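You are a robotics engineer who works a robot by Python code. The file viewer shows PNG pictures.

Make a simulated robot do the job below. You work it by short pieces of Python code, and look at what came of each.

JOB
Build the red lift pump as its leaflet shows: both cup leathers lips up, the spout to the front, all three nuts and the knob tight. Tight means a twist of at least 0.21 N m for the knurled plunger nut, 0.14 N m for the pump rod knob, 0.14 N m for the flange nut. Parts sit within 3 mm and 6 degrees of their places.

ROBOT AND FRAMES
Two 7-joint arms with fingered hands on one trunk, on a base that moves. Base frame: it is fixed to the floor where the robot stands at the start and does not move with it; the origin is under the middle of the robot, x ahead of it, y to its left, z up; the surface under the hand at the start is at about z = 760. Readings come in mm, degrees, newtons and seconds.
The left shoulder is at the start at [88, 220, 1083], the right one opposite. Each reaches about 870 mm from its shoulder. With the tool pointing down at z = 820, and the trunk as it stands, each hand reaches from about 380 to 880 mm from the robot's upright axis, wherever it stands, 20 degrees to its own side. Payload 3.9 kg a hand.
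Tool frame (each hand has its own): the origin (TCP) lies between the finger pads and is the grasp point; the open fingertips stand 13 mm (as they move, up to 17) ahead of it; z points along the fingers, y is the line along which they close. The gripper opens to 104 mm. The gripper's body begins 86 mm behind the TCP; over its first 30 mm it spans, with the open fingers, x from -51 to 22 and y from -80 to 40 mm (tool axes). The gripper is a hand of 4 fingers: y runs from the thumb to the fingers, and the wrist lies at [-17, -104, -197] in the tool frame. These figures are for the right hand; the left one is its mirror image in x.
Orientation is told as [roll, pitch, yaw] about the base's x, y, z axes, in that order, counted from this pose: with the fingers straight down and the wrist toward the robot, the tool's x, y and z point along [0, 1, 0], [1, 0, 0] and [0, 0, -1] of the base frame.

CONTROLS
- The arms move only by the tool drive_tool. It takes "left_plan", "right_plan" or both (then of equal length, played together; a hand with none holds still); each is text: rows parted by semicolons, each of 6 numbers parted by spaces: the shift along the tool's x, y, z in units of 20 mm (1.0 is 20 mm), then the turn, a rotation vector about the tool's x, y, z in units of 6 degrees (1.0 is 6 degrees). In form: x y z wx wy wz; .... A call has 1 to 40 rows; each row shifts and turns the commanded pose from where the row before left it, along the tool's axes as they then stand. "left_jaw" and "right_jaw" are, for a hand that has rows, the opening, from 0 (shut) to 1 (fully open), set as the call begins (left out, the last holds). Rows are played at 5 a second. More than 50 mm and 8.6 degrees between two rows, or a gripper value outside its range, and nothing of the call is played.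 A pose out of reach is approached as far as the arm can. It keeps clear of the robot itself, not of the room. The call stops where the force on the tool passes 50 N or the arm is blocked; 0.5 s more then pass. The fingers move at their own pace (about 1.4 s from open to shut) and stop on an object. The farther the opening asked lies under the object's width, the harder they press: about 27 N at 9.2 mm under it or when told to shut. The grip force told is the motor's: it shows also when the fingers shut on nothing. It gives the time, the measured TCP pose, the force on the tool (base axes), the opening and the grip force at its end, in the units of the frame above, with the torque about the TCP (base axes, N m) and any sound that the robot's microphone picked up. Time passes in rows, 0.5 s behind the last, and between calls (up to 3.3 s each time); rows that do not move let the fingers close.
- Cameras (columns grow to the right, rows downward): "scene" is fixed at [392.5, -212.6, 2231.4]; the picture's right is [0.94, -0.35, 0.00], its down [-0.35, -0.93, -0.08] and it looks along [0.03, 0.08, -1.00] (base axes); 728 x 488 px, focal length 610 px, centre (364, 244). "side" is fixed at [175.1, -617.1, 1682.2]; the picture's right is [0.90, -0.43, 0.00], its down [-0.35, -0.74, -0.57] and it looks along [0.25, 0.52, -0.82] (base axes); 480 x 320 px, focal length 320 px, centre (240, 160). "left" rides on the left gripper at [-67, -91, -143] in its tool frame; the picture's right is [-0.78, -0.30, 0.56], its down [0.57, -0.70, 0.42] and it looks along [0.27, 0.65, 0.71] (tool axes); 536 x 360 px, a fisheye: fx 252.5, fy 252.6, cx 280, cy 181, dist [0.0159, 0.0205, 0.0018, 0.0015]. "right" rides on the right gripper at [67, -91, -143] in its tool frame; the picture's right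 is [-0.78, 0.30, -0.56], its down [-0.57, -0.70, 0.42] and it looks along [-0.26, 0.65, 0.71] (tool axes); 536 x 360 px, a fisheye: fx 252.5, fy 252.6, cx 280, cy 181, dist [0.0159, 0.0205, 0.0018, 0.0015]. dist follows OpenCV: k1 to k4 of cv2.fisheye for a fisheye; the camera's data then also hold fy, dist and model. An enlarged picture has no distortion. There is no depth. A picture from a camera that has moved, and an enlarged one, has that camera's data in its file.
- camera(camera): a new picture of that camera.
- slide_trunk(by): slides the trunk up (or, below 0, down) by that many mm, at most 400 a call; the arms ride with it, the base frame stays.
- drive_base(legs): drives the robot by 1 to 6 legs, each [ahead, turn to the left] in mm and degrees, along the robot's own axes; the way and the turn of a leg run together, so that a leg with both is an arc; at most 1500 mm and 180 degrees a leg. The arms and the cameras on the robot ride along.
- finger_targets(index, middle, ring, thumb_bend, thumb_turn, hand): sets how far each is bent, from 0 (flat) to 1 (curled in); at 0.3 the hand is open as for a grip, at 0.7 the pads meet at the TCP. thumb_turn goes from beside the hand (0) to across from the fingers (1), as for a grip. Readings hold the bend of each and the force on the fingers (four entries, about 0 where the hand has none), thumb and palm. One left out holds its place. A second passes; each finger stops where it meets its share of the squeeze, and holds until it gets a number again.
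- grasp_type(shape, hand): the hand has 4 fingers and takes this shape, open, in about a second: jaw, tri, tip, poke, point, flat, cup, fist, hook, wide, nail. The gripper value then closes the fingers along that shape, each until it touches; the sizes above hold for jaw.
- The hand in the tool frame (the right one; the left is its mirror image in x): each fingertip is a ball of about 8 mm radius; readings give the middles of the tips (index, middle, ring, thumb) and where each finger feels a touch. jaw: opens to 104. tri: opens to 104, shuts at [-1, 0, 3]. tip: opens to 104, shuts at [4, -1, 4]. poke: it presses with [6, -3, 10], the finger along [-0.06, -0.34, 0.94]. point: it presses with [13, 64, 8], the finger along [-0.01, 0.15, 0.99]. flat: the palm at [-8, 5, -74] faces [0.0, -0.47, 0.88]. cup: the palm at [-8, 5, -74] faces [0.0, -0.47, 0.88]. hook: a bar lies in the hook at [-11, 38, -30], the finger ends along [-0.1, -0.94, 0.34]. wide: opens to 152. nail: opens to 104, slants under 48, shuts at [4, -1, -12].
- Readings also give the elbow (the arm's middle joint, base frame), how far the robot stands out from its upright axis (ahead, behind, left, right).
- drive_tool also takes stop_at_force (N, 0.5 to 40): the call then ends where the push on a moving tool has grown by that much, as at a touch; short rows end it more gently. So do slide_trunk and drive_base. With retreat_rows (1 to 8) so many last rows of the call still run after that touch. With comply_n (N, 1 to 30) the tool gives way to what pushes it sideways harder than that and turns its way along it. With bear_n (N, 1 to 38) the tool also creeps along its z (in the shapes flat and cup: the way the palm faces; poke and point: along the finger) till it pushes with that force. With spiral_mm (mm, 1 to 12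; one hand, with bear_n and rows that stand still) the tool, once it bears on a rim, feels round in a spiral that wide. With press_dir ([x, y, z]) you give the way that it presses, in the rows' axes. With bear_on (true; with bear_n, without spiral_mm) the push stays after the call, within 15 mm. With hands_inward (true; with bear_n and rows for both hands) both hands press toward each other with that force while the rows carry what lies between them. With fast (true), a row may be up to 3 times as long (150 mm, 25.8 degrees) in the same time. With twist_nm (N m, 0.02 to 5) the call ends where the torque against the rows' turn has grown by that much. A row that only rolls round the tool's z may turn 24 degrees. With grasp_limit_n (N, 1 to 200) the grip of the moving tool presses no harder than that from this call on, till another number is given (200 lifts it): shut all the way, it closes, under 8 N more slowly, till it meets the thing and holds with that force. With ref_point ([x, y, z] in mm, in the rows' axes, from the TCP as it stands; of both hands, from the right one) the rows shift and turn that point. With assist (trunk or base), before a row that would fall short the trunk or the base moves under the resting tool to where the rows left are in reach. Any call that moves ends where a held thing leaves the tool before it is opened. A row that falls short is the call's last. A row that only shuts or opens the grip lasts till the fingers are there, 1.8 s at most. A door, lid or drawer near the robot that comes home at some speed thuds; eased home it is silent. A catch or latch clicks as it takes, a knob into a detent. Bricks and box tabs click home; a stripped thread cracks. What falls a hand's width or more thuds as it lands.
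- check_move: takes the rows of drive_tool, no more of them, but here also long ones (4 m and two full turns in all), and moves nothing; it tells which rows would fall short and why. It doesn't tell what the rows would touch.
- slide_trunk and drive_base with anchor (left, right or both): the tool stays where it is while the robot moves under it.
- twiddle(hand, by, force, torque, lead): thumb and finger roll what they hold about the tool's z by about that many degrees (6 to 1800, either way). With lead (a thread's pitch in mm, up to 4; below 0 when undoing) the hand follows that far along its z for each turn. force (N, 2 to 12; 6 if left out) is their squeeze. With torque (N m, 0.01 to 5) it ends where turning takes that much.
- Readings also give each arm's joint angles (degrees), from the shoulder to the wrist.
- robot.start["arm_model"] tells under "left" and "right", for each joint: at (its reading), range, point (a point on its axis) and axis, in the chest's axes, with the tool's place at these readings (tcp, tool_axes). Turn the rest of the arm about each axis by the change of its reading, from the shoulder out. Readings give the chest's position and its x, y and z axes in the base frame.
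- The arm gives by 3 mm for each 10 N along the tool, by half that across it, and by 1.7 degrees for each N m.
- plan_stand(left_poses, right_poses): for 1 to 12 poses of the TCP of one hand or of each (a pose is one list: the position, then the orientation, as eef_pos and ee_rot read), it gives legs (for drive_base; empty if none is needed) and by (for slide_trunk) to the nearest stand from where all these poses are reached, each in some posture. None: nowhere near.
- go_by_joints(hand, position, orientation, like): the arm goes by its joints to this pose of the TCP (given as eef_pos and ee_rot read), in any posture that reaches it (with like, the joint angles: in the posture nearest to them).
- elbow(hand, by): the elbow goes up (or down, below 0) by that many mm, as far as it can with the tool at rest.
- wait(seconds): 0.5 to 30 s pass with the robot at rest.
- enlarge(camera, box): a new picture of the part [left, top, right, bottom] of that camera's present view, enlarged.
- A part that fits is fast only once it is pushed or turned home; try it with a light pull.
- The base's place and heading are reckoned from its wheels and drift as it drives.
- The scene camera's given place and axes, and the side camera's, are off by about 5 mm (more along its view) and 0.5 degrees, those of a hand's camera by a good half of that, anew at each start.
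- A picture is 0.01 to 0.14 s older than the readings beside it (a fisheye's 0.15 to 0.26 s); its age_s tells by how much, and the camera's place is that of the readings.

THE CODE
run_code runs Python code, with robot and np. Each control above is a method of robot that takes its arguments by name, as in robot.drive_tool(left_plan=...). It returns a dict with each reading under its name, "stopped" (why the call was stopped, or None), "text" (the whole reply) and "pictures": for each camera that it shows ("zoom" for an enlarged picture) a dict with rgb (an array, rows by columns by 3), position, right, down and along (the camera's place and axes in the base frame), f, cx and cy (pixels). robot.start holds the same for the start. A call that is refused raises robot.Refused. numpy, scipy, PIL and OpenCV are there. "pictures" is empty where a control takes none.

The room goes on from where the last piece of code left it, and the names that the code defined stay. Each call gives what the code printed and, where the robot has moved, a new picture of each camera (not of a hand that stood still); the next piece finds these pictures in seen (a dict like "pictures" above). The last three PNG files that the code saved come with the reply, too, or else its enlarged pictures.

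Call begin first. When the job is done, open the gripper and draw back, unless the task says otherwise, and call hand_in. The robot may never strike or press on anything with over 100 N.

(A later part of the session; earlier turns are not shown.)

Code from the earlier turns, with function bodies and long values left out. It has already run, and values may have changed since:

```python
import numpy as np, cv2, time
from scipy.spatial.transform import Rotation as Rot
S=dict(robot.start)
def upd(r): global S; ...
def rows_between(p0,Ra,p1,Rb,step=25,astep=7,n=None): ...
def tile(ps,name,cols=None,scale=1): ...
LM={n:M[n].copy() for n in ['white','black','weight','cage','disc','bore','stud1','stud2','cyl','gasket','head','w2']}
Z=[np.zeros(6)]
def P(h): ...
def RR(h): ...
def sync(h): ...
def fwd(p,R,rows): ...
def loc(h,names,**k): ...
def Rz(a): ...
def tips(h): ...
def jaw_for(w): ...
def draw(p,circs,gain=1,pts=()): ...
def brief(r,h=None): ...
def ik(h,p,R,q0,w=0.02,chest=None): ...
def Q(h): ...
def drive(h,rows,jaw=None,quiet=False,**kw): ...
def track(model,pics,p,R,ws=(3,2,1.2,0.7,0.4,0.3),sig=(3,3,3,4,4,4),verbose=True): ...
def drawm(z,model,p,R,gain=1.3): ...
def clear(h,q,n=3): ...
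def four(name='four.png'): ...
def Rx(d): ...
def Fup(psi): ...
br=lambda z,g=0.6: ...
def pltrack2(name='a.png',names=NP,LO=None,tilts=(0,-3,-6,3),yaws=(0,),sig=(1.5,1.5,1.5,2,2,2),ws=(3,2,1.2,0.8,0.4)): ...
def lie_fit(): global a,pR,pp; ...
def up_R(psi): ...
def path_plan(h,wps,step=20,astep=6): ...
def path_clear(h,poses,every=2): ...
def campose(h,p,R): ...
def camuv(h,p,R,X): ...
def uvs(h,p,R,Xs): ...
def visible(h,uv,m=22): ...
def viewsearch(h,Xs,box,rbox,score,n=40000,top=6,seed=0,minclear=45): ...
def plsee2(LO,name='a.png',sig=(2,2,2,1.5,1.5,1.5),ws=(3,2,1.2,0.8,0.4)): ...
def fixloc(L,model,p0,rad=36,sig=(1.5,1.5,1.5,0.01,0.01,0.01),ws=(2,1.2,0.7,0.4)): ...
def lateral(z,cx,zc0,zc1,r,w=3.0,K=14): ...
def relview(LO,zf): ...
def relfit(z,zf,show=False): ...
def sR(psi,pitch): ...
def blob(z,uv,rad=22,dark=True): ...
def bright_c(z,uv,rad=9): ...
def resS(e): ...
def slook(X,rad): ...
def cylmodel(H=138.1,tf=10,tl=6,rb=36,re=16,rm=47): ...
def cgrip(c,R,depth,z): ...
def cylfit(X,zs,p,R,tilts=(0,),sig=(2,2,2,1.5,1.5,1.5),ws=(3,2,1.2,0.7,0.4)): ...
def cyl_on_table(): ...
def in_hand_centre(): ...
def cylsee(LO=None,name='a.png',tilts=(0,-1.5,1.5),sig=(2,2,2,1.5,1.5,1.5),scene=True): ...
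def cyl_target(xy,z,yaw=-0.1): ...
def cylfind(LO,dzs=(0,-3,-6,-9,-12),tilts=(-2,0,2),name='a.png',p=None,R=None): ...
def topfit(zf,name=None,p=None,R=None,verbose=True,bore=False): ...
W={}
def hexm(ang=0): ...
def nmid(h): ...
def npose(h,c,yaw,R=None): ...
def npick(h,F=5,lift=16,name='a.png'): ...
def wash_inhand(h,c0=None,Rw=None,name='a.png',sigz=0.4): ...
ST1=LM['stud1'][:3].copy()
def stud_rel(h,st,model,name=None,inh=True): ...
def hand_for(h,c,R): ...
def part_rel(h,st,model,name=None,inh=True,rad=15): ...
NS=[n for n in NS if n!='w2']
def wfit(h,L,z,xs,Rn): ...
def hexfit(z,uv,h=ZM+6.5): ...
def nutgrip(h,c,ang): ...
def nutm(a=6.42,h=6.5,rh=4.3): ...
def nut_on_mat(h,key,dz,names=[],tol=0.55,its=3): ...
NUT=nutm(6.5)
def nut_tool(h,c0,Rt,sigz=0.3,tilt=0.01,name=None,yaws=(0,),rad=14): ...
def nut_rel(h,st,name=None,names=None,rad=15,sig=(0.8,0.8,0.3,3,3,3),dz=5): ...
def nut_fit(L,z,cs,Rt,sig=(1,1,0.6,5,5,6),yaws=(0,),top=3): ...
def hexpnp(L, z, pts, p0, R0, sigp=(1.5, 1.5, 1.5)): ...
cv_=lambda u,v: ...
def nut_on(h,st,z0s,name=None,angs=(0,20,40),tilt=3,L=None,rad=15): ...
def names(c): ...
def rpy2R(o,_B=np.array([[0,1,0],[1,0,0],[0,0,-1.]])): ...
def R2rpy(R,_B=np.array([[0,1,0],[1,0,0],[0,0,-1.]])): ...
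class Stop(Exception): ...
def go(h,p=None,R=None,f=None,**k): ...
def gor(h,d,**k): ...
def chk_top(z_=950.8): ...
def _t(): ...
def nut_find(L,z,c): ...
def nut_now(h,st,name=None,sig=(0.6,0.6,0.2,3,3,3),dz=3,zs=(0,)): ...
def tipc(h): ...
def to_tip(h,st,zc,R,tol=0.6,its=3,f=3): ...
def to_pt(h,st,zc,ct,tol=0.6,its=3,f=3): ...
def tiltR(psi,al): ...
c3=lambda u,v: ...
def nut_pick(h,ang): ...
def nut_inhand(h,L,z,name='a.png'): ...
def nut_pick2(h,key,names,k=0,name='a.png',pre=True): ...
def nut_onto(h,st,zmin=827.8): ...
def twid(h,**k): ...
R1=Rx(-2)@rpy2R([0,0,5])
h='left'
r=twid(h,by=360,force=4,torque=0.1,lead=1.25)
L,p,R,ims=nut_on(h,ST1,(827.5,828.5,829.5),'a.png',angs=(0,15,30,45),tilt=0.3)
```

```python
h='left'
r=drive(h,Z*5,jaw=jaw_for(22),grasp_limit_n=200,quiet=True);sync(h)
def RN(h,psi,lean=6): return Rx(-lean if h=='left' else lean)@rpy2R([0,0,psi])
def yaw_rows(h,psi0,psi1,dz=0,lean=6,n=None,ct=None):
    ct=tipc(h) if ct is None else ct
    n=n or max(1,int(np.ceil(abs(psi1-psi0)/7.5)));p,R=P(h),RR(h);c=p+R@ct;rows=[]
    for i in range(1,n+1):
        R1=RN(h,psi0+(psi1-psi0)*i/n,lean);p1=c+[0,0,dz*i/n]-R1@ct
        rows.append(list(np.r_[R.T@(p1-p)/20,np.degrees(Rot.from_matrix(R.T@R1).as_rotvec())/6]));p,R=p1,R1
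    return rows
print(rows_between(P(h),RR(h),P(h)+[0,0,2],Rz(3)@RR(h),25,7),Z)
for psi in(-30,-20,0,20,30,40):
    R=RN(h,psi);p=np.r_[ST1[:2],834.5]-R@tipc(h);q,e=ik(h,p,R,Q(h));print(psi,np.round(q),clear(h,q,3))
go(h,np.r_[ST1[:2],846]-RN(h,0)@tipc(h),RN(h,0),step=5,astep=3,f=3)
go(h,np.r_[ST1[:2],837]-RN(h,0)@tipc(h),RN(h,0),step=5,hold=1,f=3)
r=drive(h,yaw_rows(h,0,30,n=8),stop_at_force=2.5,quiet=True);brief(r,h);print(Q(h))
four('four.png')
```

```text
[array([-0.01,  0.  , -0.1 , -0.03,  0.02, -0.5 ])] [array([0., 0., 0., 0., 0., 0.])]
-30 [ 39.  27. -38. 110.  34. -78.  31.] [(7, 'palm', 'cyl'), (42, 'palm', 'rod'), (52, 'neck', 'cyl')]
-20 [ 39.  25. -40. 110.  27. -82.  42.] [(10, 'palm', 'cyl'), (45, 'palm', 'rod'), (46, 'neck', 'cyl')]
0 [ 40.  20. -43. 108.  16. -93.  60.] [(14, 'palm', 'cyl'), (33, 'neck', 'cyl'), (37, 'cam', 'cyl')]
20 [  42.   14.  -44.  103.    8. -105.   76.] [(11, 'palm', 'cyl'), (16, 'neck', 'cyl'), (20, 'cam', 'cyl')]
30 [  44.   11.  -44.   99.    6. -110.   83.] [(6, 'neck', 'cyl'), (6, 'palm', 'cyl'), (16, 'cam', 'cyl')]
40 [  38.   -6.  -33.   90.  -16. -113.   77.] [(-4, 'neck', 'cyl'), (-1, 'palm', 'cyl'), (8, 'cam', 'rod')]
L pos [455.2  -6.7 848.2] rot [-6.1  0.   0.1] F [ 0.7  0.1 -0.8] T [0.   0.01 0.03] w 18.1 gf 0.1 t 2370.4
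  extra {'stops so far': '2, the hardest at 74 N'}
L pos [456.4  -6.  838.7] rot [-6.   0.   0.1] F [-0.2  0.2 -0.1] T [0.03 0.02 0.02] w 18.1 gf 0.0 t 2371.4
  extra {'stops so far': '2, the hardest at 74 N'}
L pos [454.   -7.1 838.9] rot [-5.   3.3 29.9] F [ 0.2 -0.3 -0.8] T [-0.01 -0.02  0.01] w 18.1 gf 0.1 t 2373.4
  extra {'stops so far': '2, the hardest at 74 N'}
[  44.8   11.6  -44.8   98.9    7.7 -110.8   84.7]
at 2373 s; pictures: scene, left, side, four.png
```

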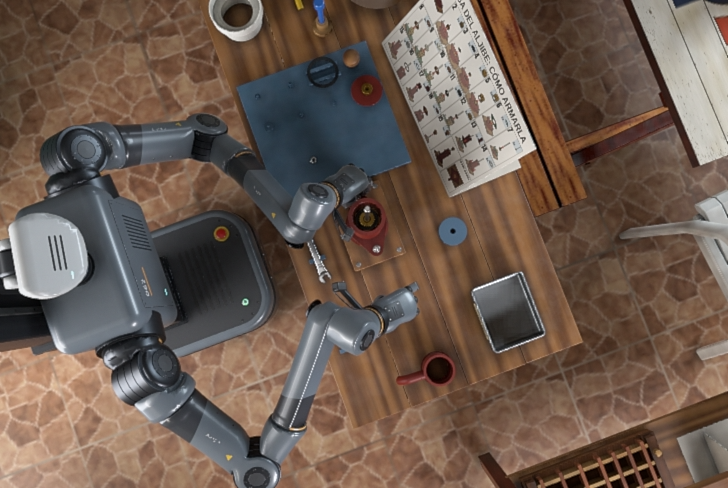

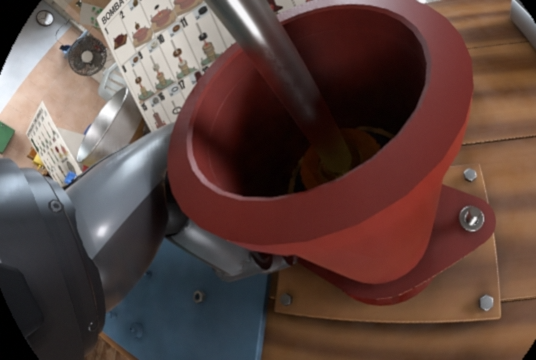

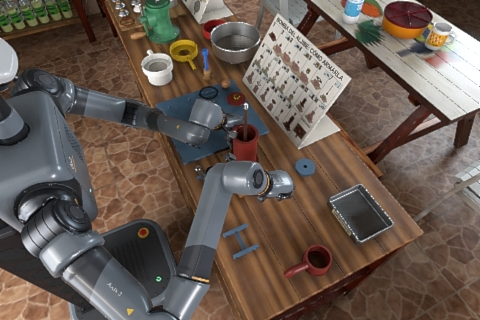

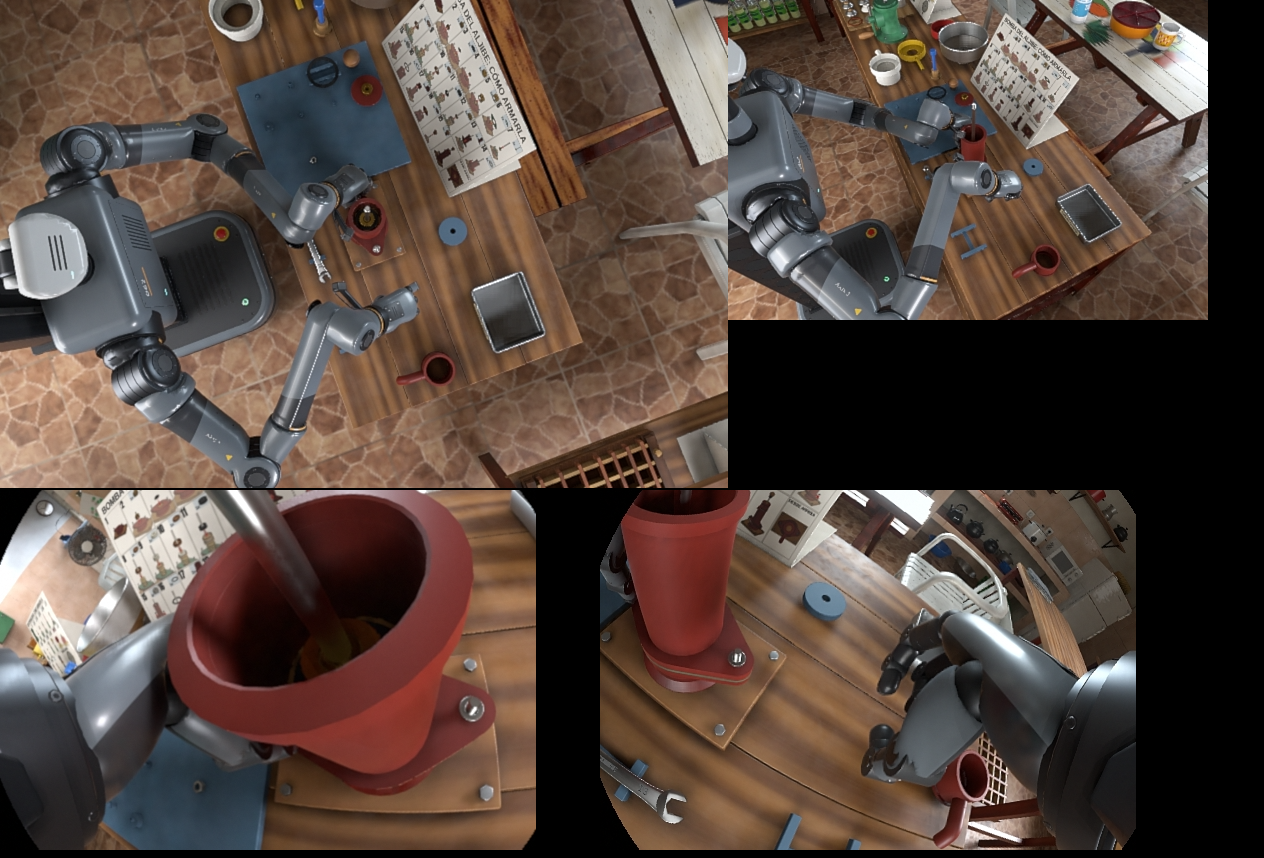

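```python
h='left'
r=drive(h,yaw_rows(h,30,-20,n=9),stop_at_force=2.5,quiet=True);brief(r,h);assert not r['stopped']
r=drive(h,yaw_rows(h,-20,-38,n=9)+Z*2,stop_at_force=2,quiet=True);brief(r,h);print(Q(h))
L,p,R,ims=nut_on(h,ST1,(828.5,829.5),'a.png',angs=(0,15,30,45),tilt=0.3);print(L.p+L.R@tipc(h),L.n)
```

```text
L pos [456.7  -6.4 840.2] rot [ -5.6  -2.3 -20.1] F [-0.2 -0.3  1.5] T [ 0.   -0.01  0.  ] w 18.1 gf 0.1 t 2375.7
  extra {'stops so far': '2, the hardest at 74 N'}
L pos [458.3  -6.8 839.4] rot [ -4.8  -3.8 -37.6] F [0.52 0.2  0.15] T [ 0.03 -0.02 -0.01] w 18.1 gf 0.1 t 2378.1
  extra {'stops so far': '2, the hardest at 74 N'}
[ 40.3  30.3 -38.9 109.5  41.7 -74.3  24.5]
   101 [455.24 -10.46 829.25] tool [-3.44 -1.95 10.09] tilt [-0.1  0.1] ang 4.8
   100 [455.28 -10.47 829.21] tool [-3.41 -1.92 10.13] tilt [-0.1  0. ] ang 4.9
[456.27 -11.28 835.86] ['stud2', 'bNL', 'bNR']
at 2379 s; pictures: scene, left, side, a.png
```

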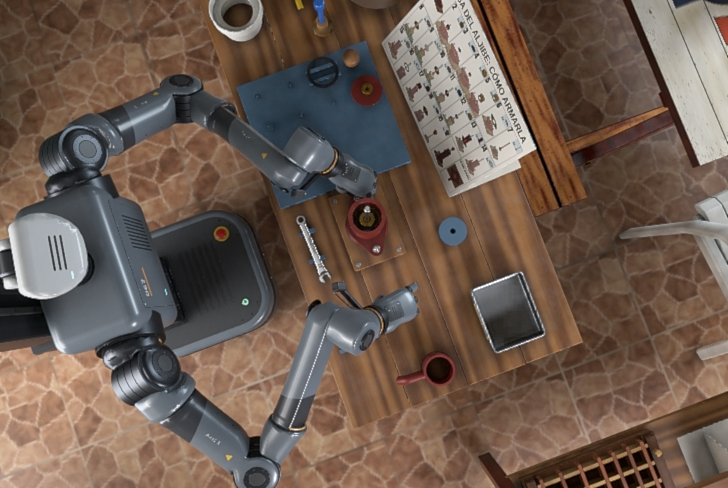

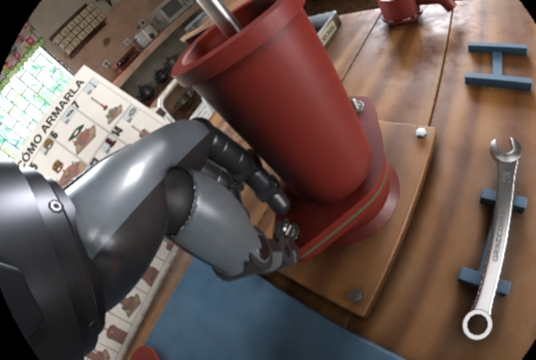

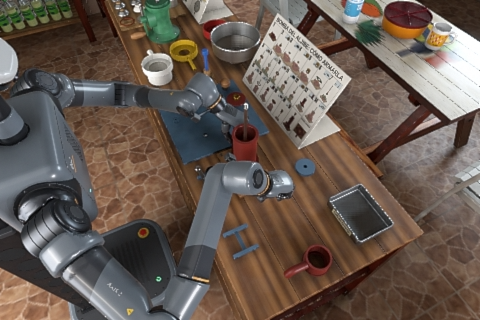

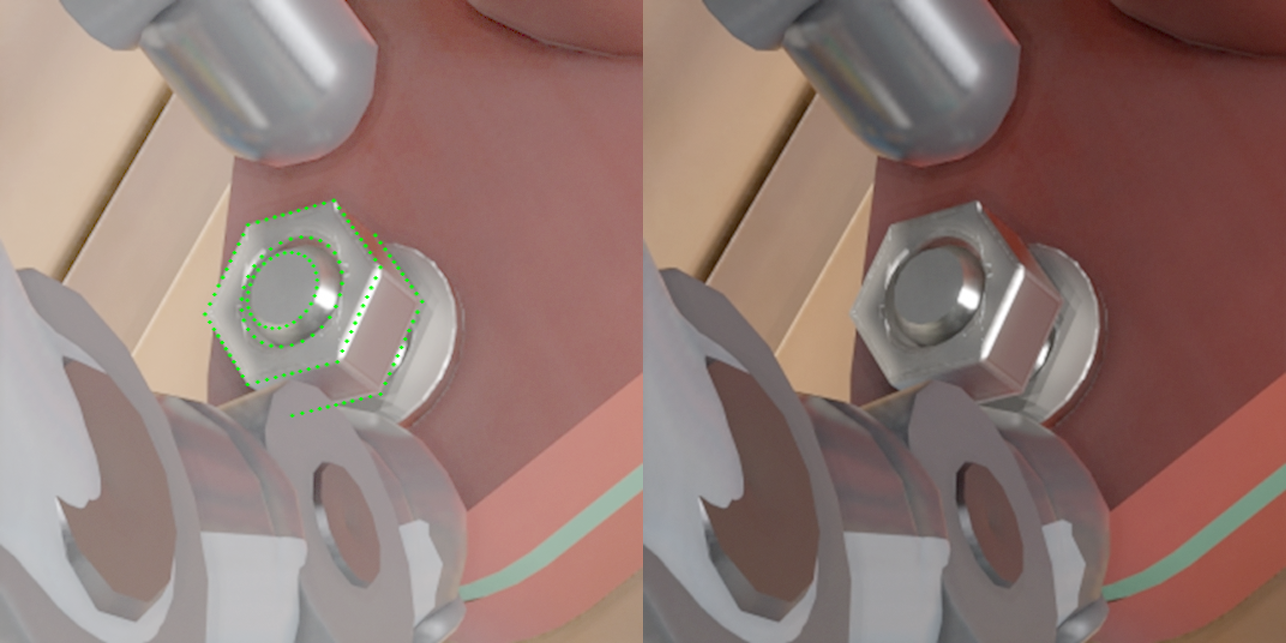

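```python
h='left'
NST={'left':dict(z=829.2,a=4.8,psi=-38.,turned=0.)}
def nut_meas(h,st,name=None):
    s=NST[h]
    L=loc(h,[n for n in NS if np.linalg.norm(LM[n][:3]-st)>1],verbose=False)
    z=L.look(np.r_[st[:2],s['z']+4],15);res=[]
    for z0 in(s['z']+0.2,s['z']-0.5):
        for a_ in(s['a'],s['a']+20,s['a']-20):
            p,R=track(NUT,[z],np.r_[st[:2],z0],Rz(a_),sig=(0.25,0.25,1.0,0.3,0.3,10),ws=(1.0,0.6,0.35,0.2),verbose=False);res.append((LASTINL,p,R))
    res.sort(key=lambda x:-x[0]);n,p,R=res[0];s['z']=p[2];s['a']=np.degrees(np.arctan2(R[1,0],R[0,0]))%60;s['n']=n
    im=drawm(br(z,0.6),NUT,p,R)
    if name: tile([im,draw(br(z,0.6),[],1)],name,2,1.2)
    return L,im
def nstroke(h,st,p0,p1,zc=834.4,F=4,tw=0.08,wj=3,L=None,lean=6,n=None,hold=0,release=True):
    s=NST[h]
    e=np.zeros(3) if L is None else np.r_[st[:2],zc]-(L.p+L.R@tipc(h))
    rows=yaw_rows(h,s['psi'],p0,lean=lean);k=len(rows)
    # fold the position correction into the way back
    p,R=P(h),RR(h);out=[]
    for w in rows:
        w=np.array(w,float);w[:3]+=R.T@(e*0.8/k)/20;out.append(w);p,R=fwd(p,R,[w])
    r=drive(h,out,quiet=True,stop_at_force=5);s['psi']=p0
    if r['stopped']: raise Stop('back: '+r['stopped'])
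    r=drive(h,Z*8,jaw=jaw_for(wj),grasp_limit_n=F,quiet=True);w0=r[h+'_gripper_width'];t0=r.get(h+'_touch');F0=r[h+'_mean force']
    r=drive(h,yaw_rows(h,p0,p1,dz=0,lean=lean,n=n or 9)+Z*hold,quiet=True,twist_nm=tw);st_=r['stopped']
    y=R2rpy(Rx(lean if h=='left' else -lean)@RR(h))[2];s['psi']=y
    print('  e',np.round(e,1),'w',w0,'->',r[h+'_gripper_width'],'F',F0,r[h+'_contact_force'],'T',r[h+'_torque'],'touch z',[t and t[2] for t in (t0 or [])][::3],'psi',round(y,1),'STOP '+st_[:70] if st_ else '')
    for l in r['text'].split('\n'):
        if 'crack' in l or 'sound' in l or 'click' in l: print('   !!',l)
    if release: drive(h,Z*3,jaw=jaw_for(22),grasp_limit_n=200,quiet=True)
    return st_
L,im=nut_meas(h,ST1)
for i in range(3):
    st_=nstroke(h,ST1,25,-35,L=L)
    L,im=nut_meas(h,ST1,'a.png');print(i,NST[h])
    if st_: break
```

```text
e [-1.1  1.2 -1.4] w 6.2 -> 5.9 F [0.48, -0.48, -0.05] [0.2, -0.1, 0.2] T [0.02, -0.01, 0.0] touch z [3.5, 3.5] psi -35.2 
0 {'z': np.float64(829.2376501372875), 'a': np.float64(10.458908583536104), 'psi': np.float64(-35.17560684193683), 'turned': 0.0, 'n': 102}
  e [ 0.   0.4 -0.6] w 8.9 -> 10.4 F [1.38, 0.26, 0.31] [0.9, 0.4, -0.5] T [0.0, 0.01, -0.01] touch z [5.6, 2.2] psi -35.0 
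1 {'z': np.float64(828.9984947400535), 'a': np.float64(14.482043595624436), 'psi': np.float64(-35.02643904858878), 'turned': 0.0, 'n': 104}
  e [-0.6  0.8 -1. ] w 10.6 -> 6.5 F [0.13, -0.06, 0.21] [-2.0, -1.2, 0.4] T [-0.02, -0.01, 0.0] touch z [4.2, 2.2] psi -35.1 
2 {'z': np.float64(828.8461743887297), 'a': np.float64(2.494378225538859), 'psi': np.float64(-35.12157485128087), 'turned': 0.0, 'n': 105}
at 2406 s; pictures: scene, left, side, a.png
```

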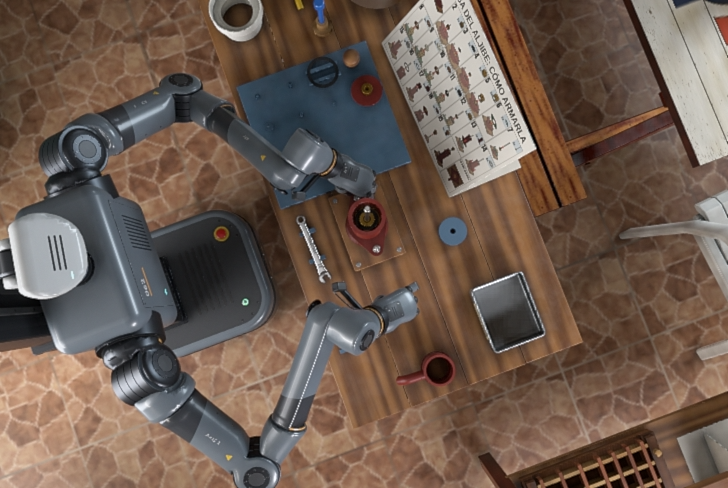

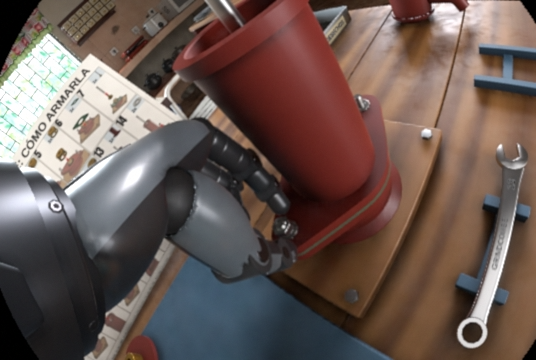

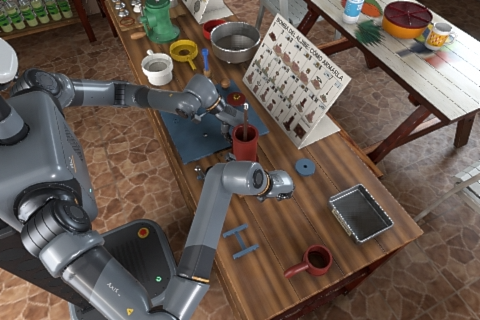

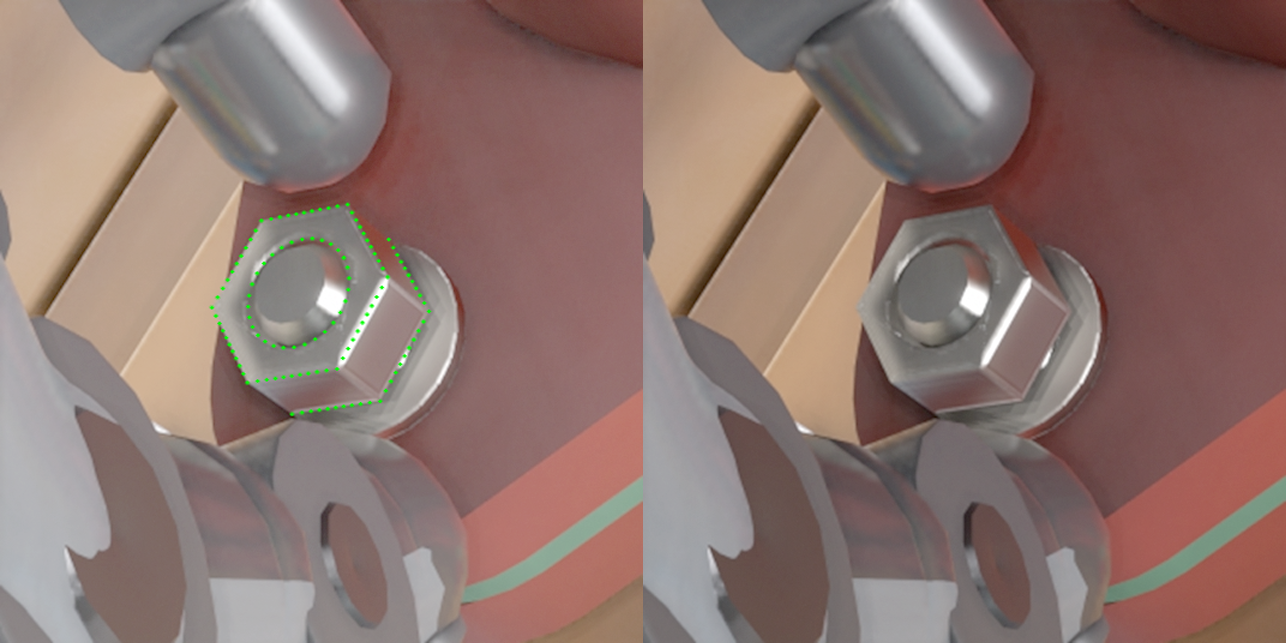

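```python
h='left'
def nrun(h,st,N,p0,p1,**k):
    L,im=nut_meas(h,st)
    for i in range(N):
        st_=nstroke(h,st,p0,p1,L=L,**k)
        L,im=nut_meas(h,st,'a.png');s=NST[h];print(i,'z %.2f a %.1f n %d'%(s['z'],s['a'],s['n']))
        if st_: break
    return L
L=nrun(h,ST1,12,25,-35)
```

```text
e [-0.5  0.   0.4] w 11.4 -> 9.4 F [0.69, -0.21, 0.03] [0.3, -1.2, 0.3] T [0.01, -0.02, -0.01] touch z [4.7, 2.8] psi -35.0 
0 z 828.82 a 29.6 n 102
  e [-0.7  0.2  0.3] w 10.7 -> 7.1 F [1.38, 0.21, 0.33] [1.1, -1.0, -0.1] T [-0.01, -0.03, 0.03] touch z [4.9, 2.5] psi -35.1 
1 z 828.69 a 9.1 n 101
  e [ 0.6  0.7 -0.2] w 7.0 -> 4.8 F [-0.96, -0.47, 0.1] [-0.1, 0.0, 0.0] T [-0.03, 0.03, 0.0] touch z [4.1, 3.0] psi -35.1 
2 z 828.40 a 7.0 n 107
  e [-0.6  0.   0.1] w 12.2 -> 10.2 F [0.22, 0.08, 0.04] [-0.1, 0.4, -0.7] T [0.03, -0.01, 0.02] touch z [4.0, 2.0] psi -35.0 
3 z 828.41 a 17.7 n 101
  e [-0.6  0.3  0.3] w 8.3 -> 4.1 F [0.83, 0.21, 0.21] [0.1, -0.2, 0.0] T [0.05, 0.0, 0.05] touch z [4.2, 2.4] psi -35.0 
4 z 828.13 a 10.1 n 102
  e [ 0.3  0.4 -0.1] w 8.7 -> 6.9 F [0.8, -0.06, 0.09] [-1.7, 0.1, 0.1] T [-0.01, 0.0, 0.02] touch z [3.8, 3.0] psi -35.1 
5 z 827.70 a 18.4 n 101
  e [-1.7  1.3  0.1] w 7.0 -> 7.0 F [0.16, -0.06, 0.06] [0.8, 0.0, 0.5] T [-0.01, -0.01, 0.05] touch z [3.8, 3.0] psi -34.9 
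6 z 827.64 a 16.3 n 91
  e [ 0.1  0.2 -0.1] w 6.1 -> 5.9 F [1.06, -0.15, 0.12] [1.1, 0.5, -0.2] T [0.04, 0.0, 0.0] touch z [3.7, 3.7] psi -35.1 
7 z 827.62 a 13.8 n 95
  e [-0.2  0.9 -0.2] w 11.1 -> 11.4 F [0.33, 0.1, 0.18] [-0.5, 0.7, 0.6] T [0.01, 0.03, 0.01] touch z [4.2, 2.7] psi -35.1 
8 z 827.28 a 15.8 n 98
  e [-0.6  0.3 -0.3] w 5.6 -> 5.7 F [1.27, 0.18, 0.59] [0.8, -2.9, 2.5] T [-0.03, -0.02, -0.04] touch z [4.6, 4.0] psi -35.5 
9 z 827.19 a 16.7 n 93
  e [-0.4  0.8 -0.6] w 5.8 -> 5.6 F [0.76, 0.06, 0.7] [0.5, 0.7, 3.0] T [0.0, 0.03, 0.03] touch z [4.3, 3.0] psi -35.3 
10 z 826.87 a 32.4 n 92
  e [-0.2  0.3 -0.7] w 12.6 -> 8.7 F [0.2, -0.25, 0.25] [-1.1, -0.7, 2.2] T [0.11, -0.01, 0.02] touch z [4.7, 3.7] psi -35.2 
11 z 826.98 a 28.6 n 89
at 2514 s; pictures: scene, side, a.png
```

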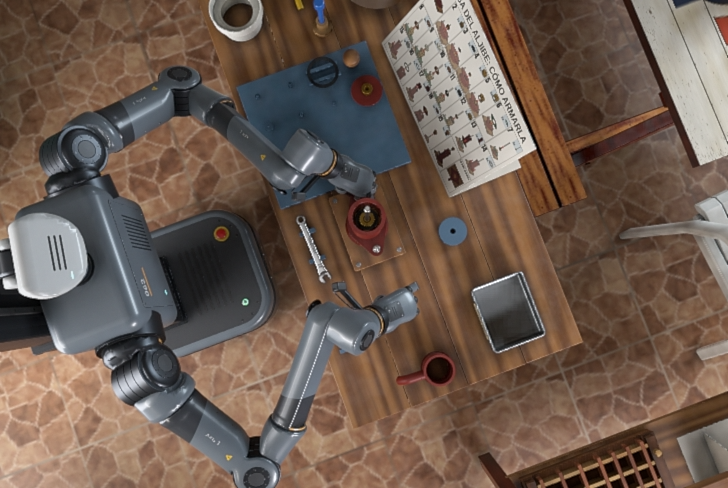

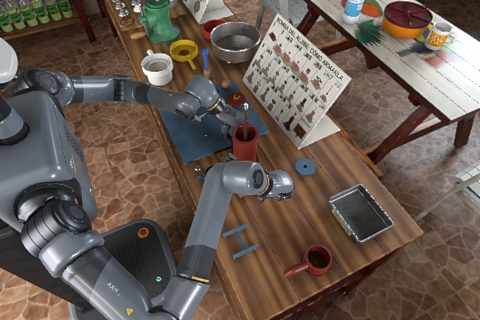

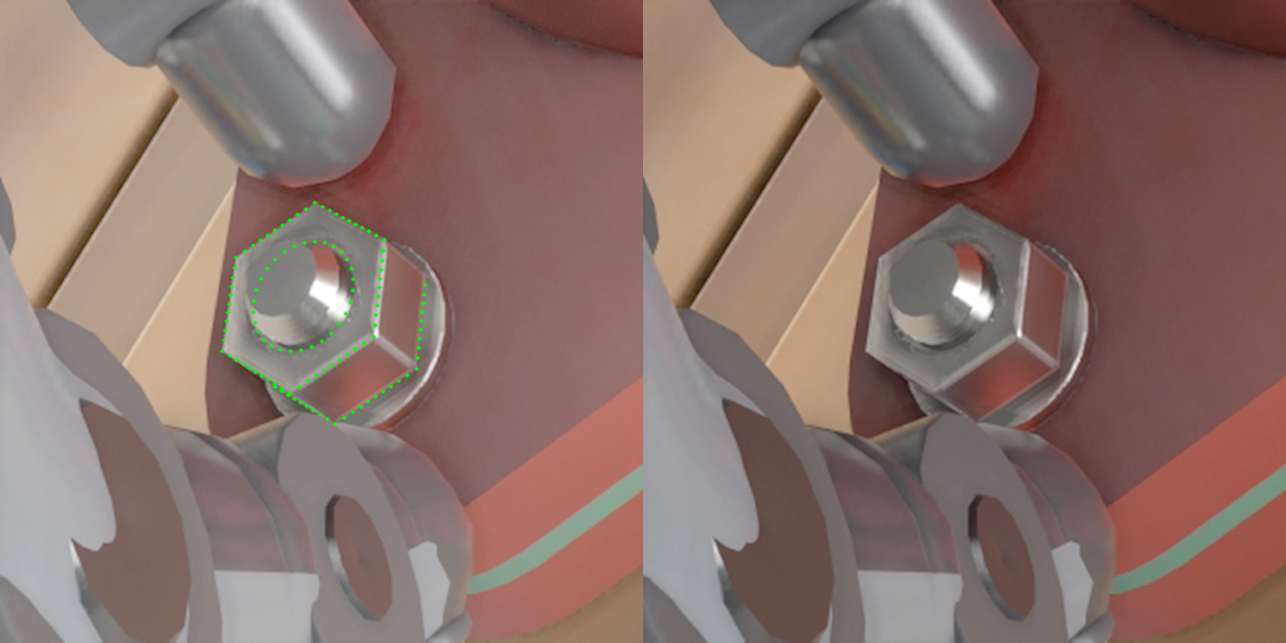

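```python
h='left'
def nstroke(h,st,p0,p1,zc=834.4,F=4,tw=0.08,wj=3,L=None,lean=6,n=None,hold=0,release=True,nz=11):
    s=NST[h]
    e=np.zeros(3) if L is None else np.r_[st[:2],zc]-(L.p+L.R@tipc(h))
    rows=yaw_rows(h,s['psi'],p0,lean=lean);k=len(rows)
    p,R=P(h),RR(h);out=[]
    for w in rows:
        w=np.array(w,float);w[:3]+=R.T@(e*0.8/k)/20;out.append(w);p,R=fwd(p,R,[w])
    r=drive(h,out,quiet=True,stop_at_force=5);s['psi']=p0
    if r['stopped']: raise Stop('back: '+r['stopped'])
    r=drive(h,Z*nz,jaw=jaw_for(wj),grasp_limit_n=F,quiet=True);w0=r[h+'_gripper_width'];t0=r.get(h+'_touch');F0=r[h+'_mean force']
    r=drive(h,yaw_rows(h,p0,p1,dz=0,lean=lean,n=n or 9)+Z*hold,quiet=True,twist_nm=tw);st_=r['stopped']
    y=R2rpy(Rx(lean if h=='left' else -lean)@RR(h))[2];s['psi']=y
    print('  e',np.round(e,1),'w',w0,'->',r[h+'_gripper_width'],'F',F0,r[h+'_contact_force'],'T',r[h+'_torque'],'psi',round(y,1),'STOP '+st_[:90] if st_ else '')
    for l in r['text'].split('\n'):
        if 'crack' in l or 'sound' in l or 'click' in l: print('   !!',l)
    if release: drive(h,Z*3,jaw=jaw_for(22),grasp_limit_n=200,quiet=True)
    return st_
L=nrun(h,ST1,10,25,-35,zc=834.2)
```

```text
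e [-0.4  0.6  1.5] w 9.2 -> 9.1 F [0.43, 0.31, 0.68] [-1.3, 0.3, 1.3] T [-0.01, -0.01, 0.0] psi -34.9 
0 z 826.82 a 10.2 n 95
  e [-0.2  0.7  0.1] w 8.9 -> 7.9 F [-0.65, -0.29, 0.03] [-0.4, 1.3, 0.1] T [0.01, 0.03, -0.01] psi -35.0 
1 z 826.80 a 9.8 n 99
  e [-0.3 -0.1  0.2] w 6.5 -> 5.6 F [1.76, 0.18, 0.66] [0.5, -1.0, 1.5] T [-0.04, 0.0, 0.02] psi -35.1 
2 z 826.32 a 36.8 n 80
  e [-0.4  0.7 -0.1] w 6.8 -> 4.2 F [0.01, -0.24, 0.58] [-0.8, 0.5, 2.0] T [0.0, 0.0, 0.02] psi -35.1 
3 z 826.30 a 14.6 n 95
  e [-0.2  0.3 -0. ] w 3.5 -> 3.5 F [0.15, 0.13, 0.65] [0.0, 1.4, 4.6] T [-0.01, 0.05, -0.01] psi -35.1 
4 z 826.40 a 55.3 n 96
  e [-0.5  0.8 -0.4] w 7.8 -> 6.7 F [-0.01, -0.08, 0.46] [-1.6, 1.2, 2.7] T [-0.02, 0.02, 0.01] psi -35.1 
5 z 826.02 a 10.8 n 93
  e [-0.6  0.9 -0.1] w 7.7 -> 5.6 F [1.3, 0.26, 0.75] [0.4, 1.7, 5.4] T [-0.03, -0.01, 0.05] psi -35.2 
6 z 825.90 a 19.7 n 81
  e [-0.3  0.4 -3.3] w 9.3 -> 9.3 F [2.16, 0.52, 3.27] [-1.1, -1.1, 4.6] T [0.19, 0.03, 0.0] psi -35.0 
7 z 825.66 a 32.6 n 96
  e [0.2 0.  1.9] w 7.5 -> 5.2 F [0.34, 0.1, 1.95] [-1.6, 0.2, 3.2] T [0.03, -0.01, 0.0] psi -35.0 
8 z 825.76 a 24.5 n 93
  e [-1.   0.3  0.8] w 6.6 -> 7.9 F [1.08, 0.2, 1.52] [0.1, -0.1, 3.8] T [-0.01, 0.02, -0.01] psi -35.2 
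9 z 825.63 a 47.2 n 92
at 2610 s; pictures: scene, side, a.png
```

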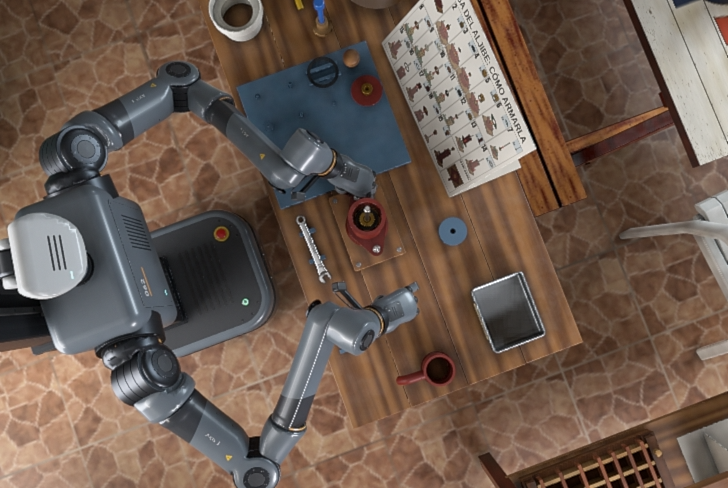

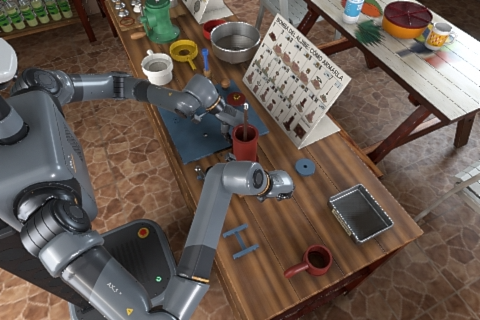

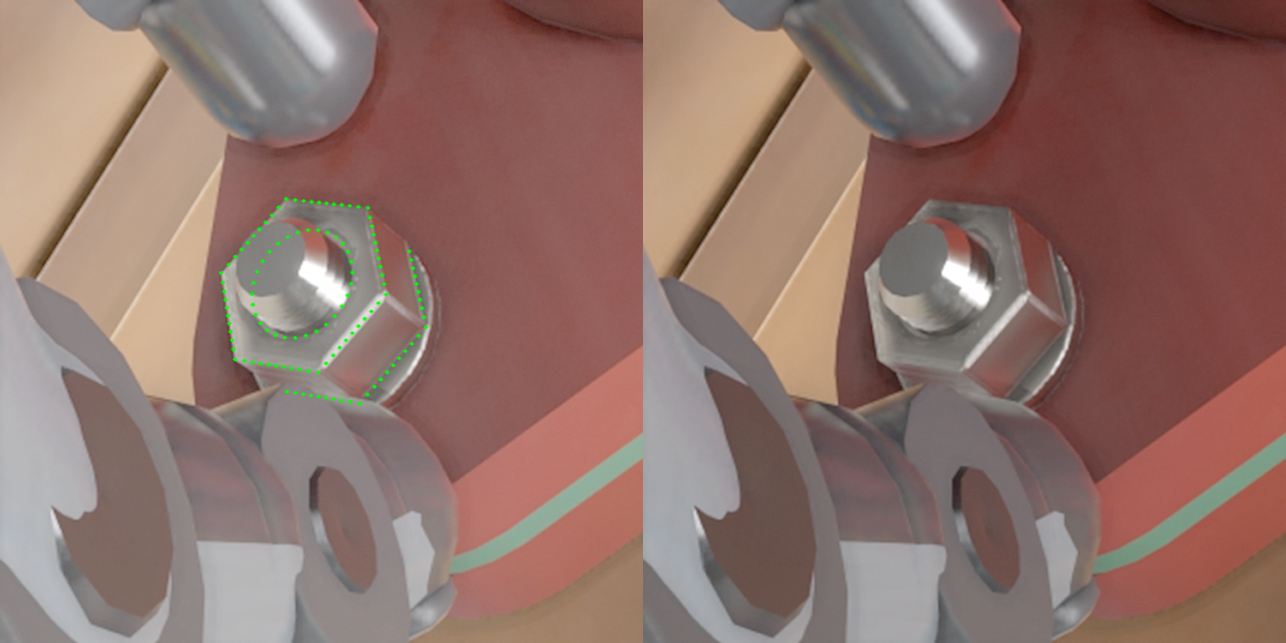

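```python
h='left'
L=nrun(h,ST1,5,25,-35,zc=834.0)
```

```text
e [-0.1  1.3 -1.1] w 6.7 -> 7.1 F [0.5, -0.2, 1.95] [0.7, -0.1, 3.7] T [0.01, 0.0, 0.0] psi -35.1 
0 z 825.70 a 18.1 n 98
  e [-0.7  0.2  0.7] w 4.8 -> 4.0 F [1.23, 0.32, 2.68] [-0.7, 0.9, 4.1] T [-0.01, 0.04, 0.01] psi -34.9 
1 z 825.44 a 26.7 n 89
  e [-0.2  0.8 -2.3] w 8.8 -> 8.3 F [0.69, 0.2, 3.0] [1.9, 0.8, 6.5] T [-0.04, -0.03, 0.03] psi -34.9 
2 z 825.13 a 37.6 n 84
  e [-1.6 -0.3 -1.6] w 8.8 -> 9.1 F [1.24, 0.82, 5.42] [-6.2, 5.1, 22.9] T [-0.61, 0.0, 0.0] psi -35.2 
3 z 825.14 a 0.9 n 83
  e [0.7 1.  1.9] w 6.6 -> 3.9 F [1.94, 0.0, 2.56] [1.9, -0.4, 6.1] T [-0.01, -0.01, 0.03] psi -34.9 
4 z 825.37 a 2.2 n 82
at 2660 s; pictures: scene, side, a.png
```

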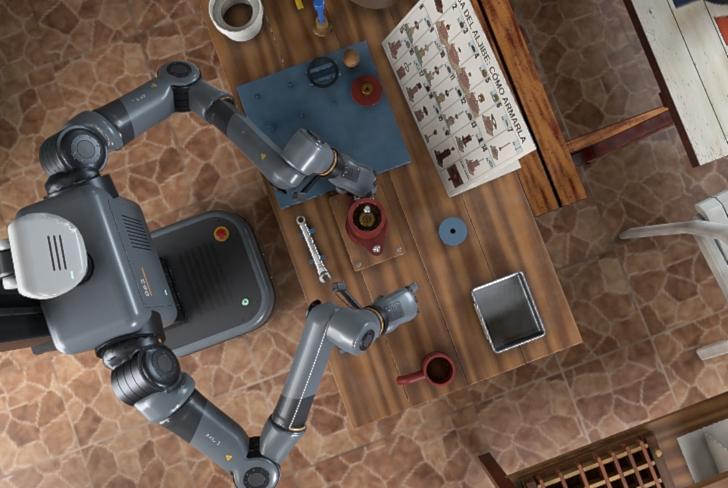

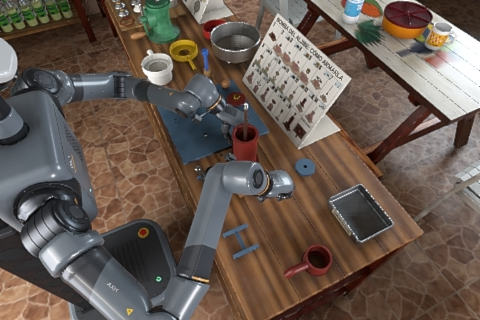

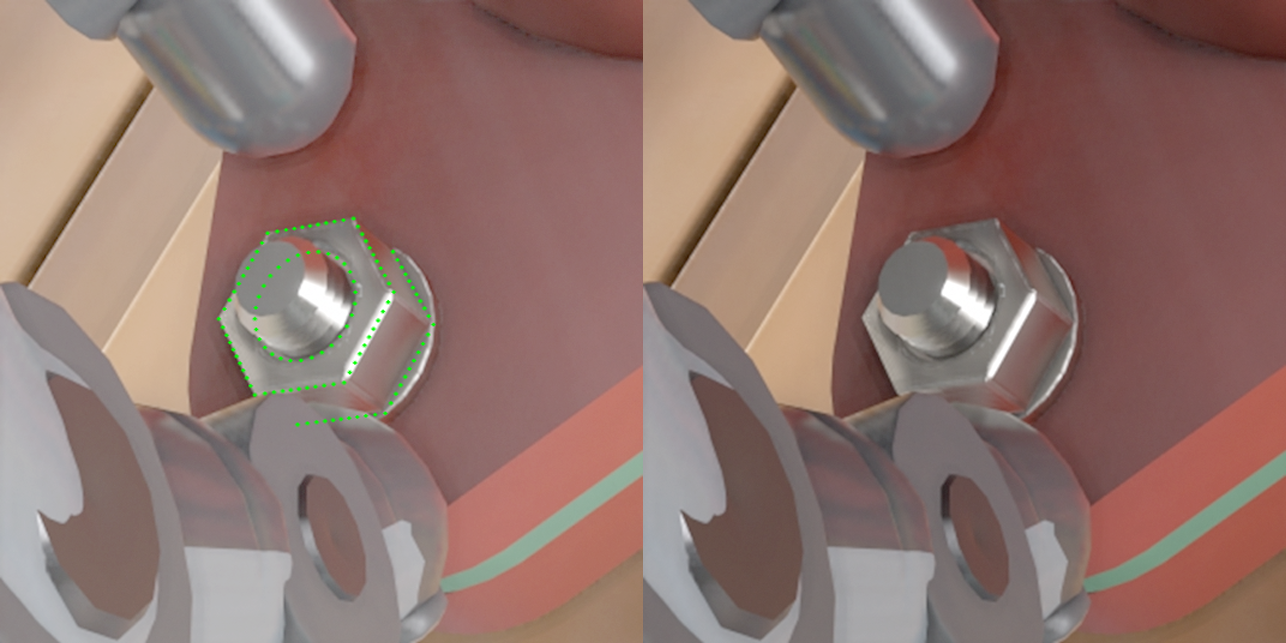

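```python
h='left'
L=nrun(h,ST1,2,22,-10,zc=834.4,hold=3,F=5)
```

```text
e [-1.4  0.8 -1.3] w 13.0 -> 12.8 F [1.89, -0.04, 3.41] [1.9, -1.2, 3.7] T [-0.04, -0.05, -0.02] psi -10.1 
0 z 825.08 a 0.3 n 94
  e [ 0.8 -0.7 -0. ] w 9.6 -> 6.4 F [1.67, 0.27, 2.71] [3.7, -1.5, 7.0] T [-0.06, -0.06, -0.01] psi -10.1 
1 z 824.94 a 58.6 n 103
at 2680 s; pictures: scene, left, side, a.png
```

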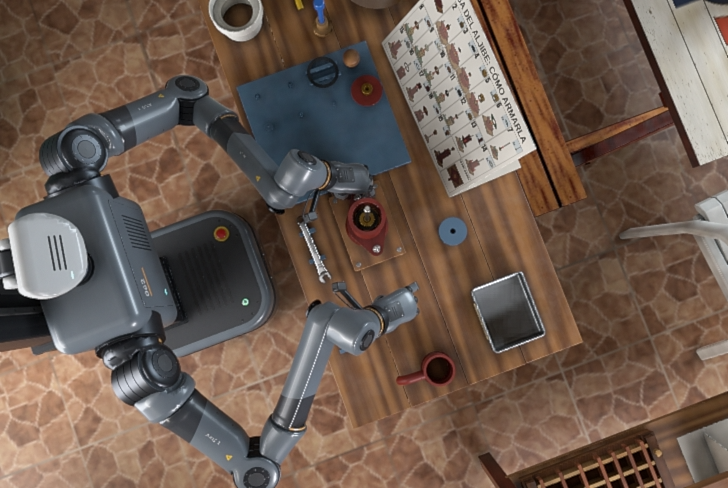

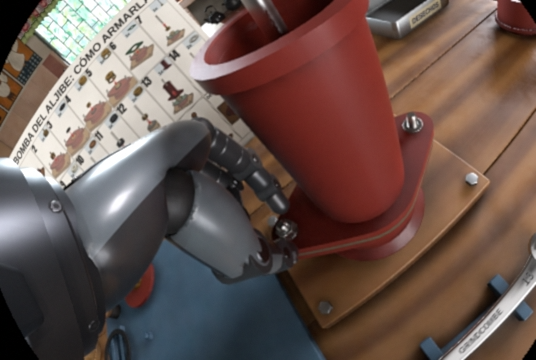

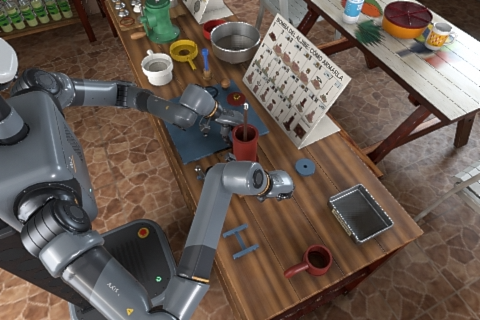

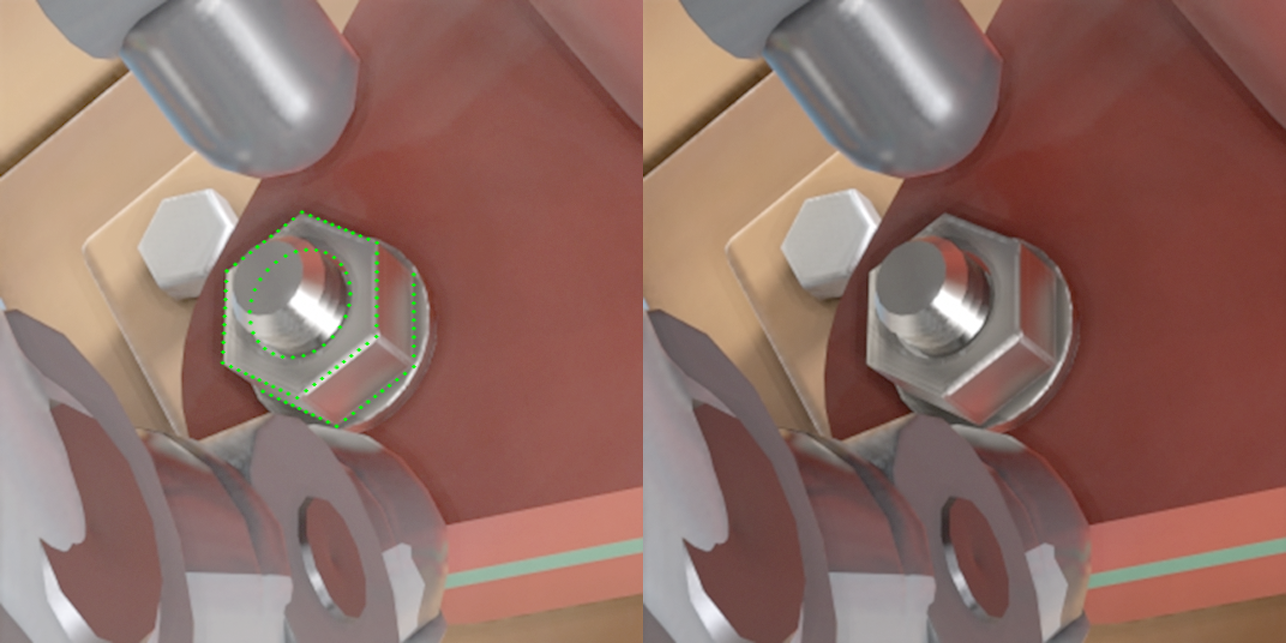

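```python
h='left'
gor(h,[0,2,20],step=8,f=3)
R1=rpy2R([0,0,5])
go(h,[458,32,876],Rx(-2)@R1,step=12,f=5)
L=loc(h,[n for n in NS if n!='stud1'],verbose=False);za=L.look(np.r_[ST1[:2],830],11)
go(h,[400,150,850],R1,step=20)
go(h,[392,162,815],R1,step=12,hold=2,f=5)
L=loc(h,['bFL','bNL'],verbose=False);zb=L.look(W['n2']+[0,0,4],11)
go(h,[365,155,815],rpy2R([0,0,45]),step=12,hold=2)
L=loc(h,['bFL','bNL'],verbose=False);zc_=L.look(W['n2']+[0,0,4],11)
crop=lambda z:cv2.resize(np.asarray(br(z,0.75)['rgb'])[110:430,110:430],None,fx=1.6,fy=1.6,interpolation=cv2.INTER_CUBIC)
tile([crop(za),crop(zb),crop(zc_)],'a.png',3,1)
```

```text
L pos [455.7  -3.5 855.8] rot [ -6.   -0.8 -10. ] F [ 0.1 -0.4 -1. ] T [0.01 0.01 0.01] w 23.3 gf 0.0 t 2680.8
  extra {'stops so far': '2, the hardest at 74 N'}
L pos [456.9  32.1 876.1] rot [-2.2 -0.2  4.9] F [ 0.7 -0.9  0.2] T [-0.01  0.   -0.02] w 23.3 gf 0.0 t 2682.9
  extra {'stops so far': '2, the hardest at 74 N'}
L pos [399.2 150.7 849.1] rot [0.1 0.4 4.9] F [-0.2  0.2 -0.6] T [0. 0. 0.] w 23.3 gf 0.0 t 2685.3
  extra {'stops so far': '2, the hardest at 74 N'}
L pos [391.5 161.3 813.8] rot [-0.1  0.   5. ] F [ 0.39 -0.07 -0.05] T [-0.01  0.01 -0.02] w 23.3 gf 0.1 t 2687.3
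  extra {'stops so far': '2, the hardest at 74 N'}
L pos [364.7 154.5 815.5] rot [-0.2 -0.3 45.2] F [-0.65 -0.48 -0.54] T [-0.03 -0.01 -0.01] w 23.3 gf 0.0 t 2689.5
  extra {'stops so far': '2, the hardest at 74 N'}
at 2690 s; pictures: scene, left, side, a.png
```

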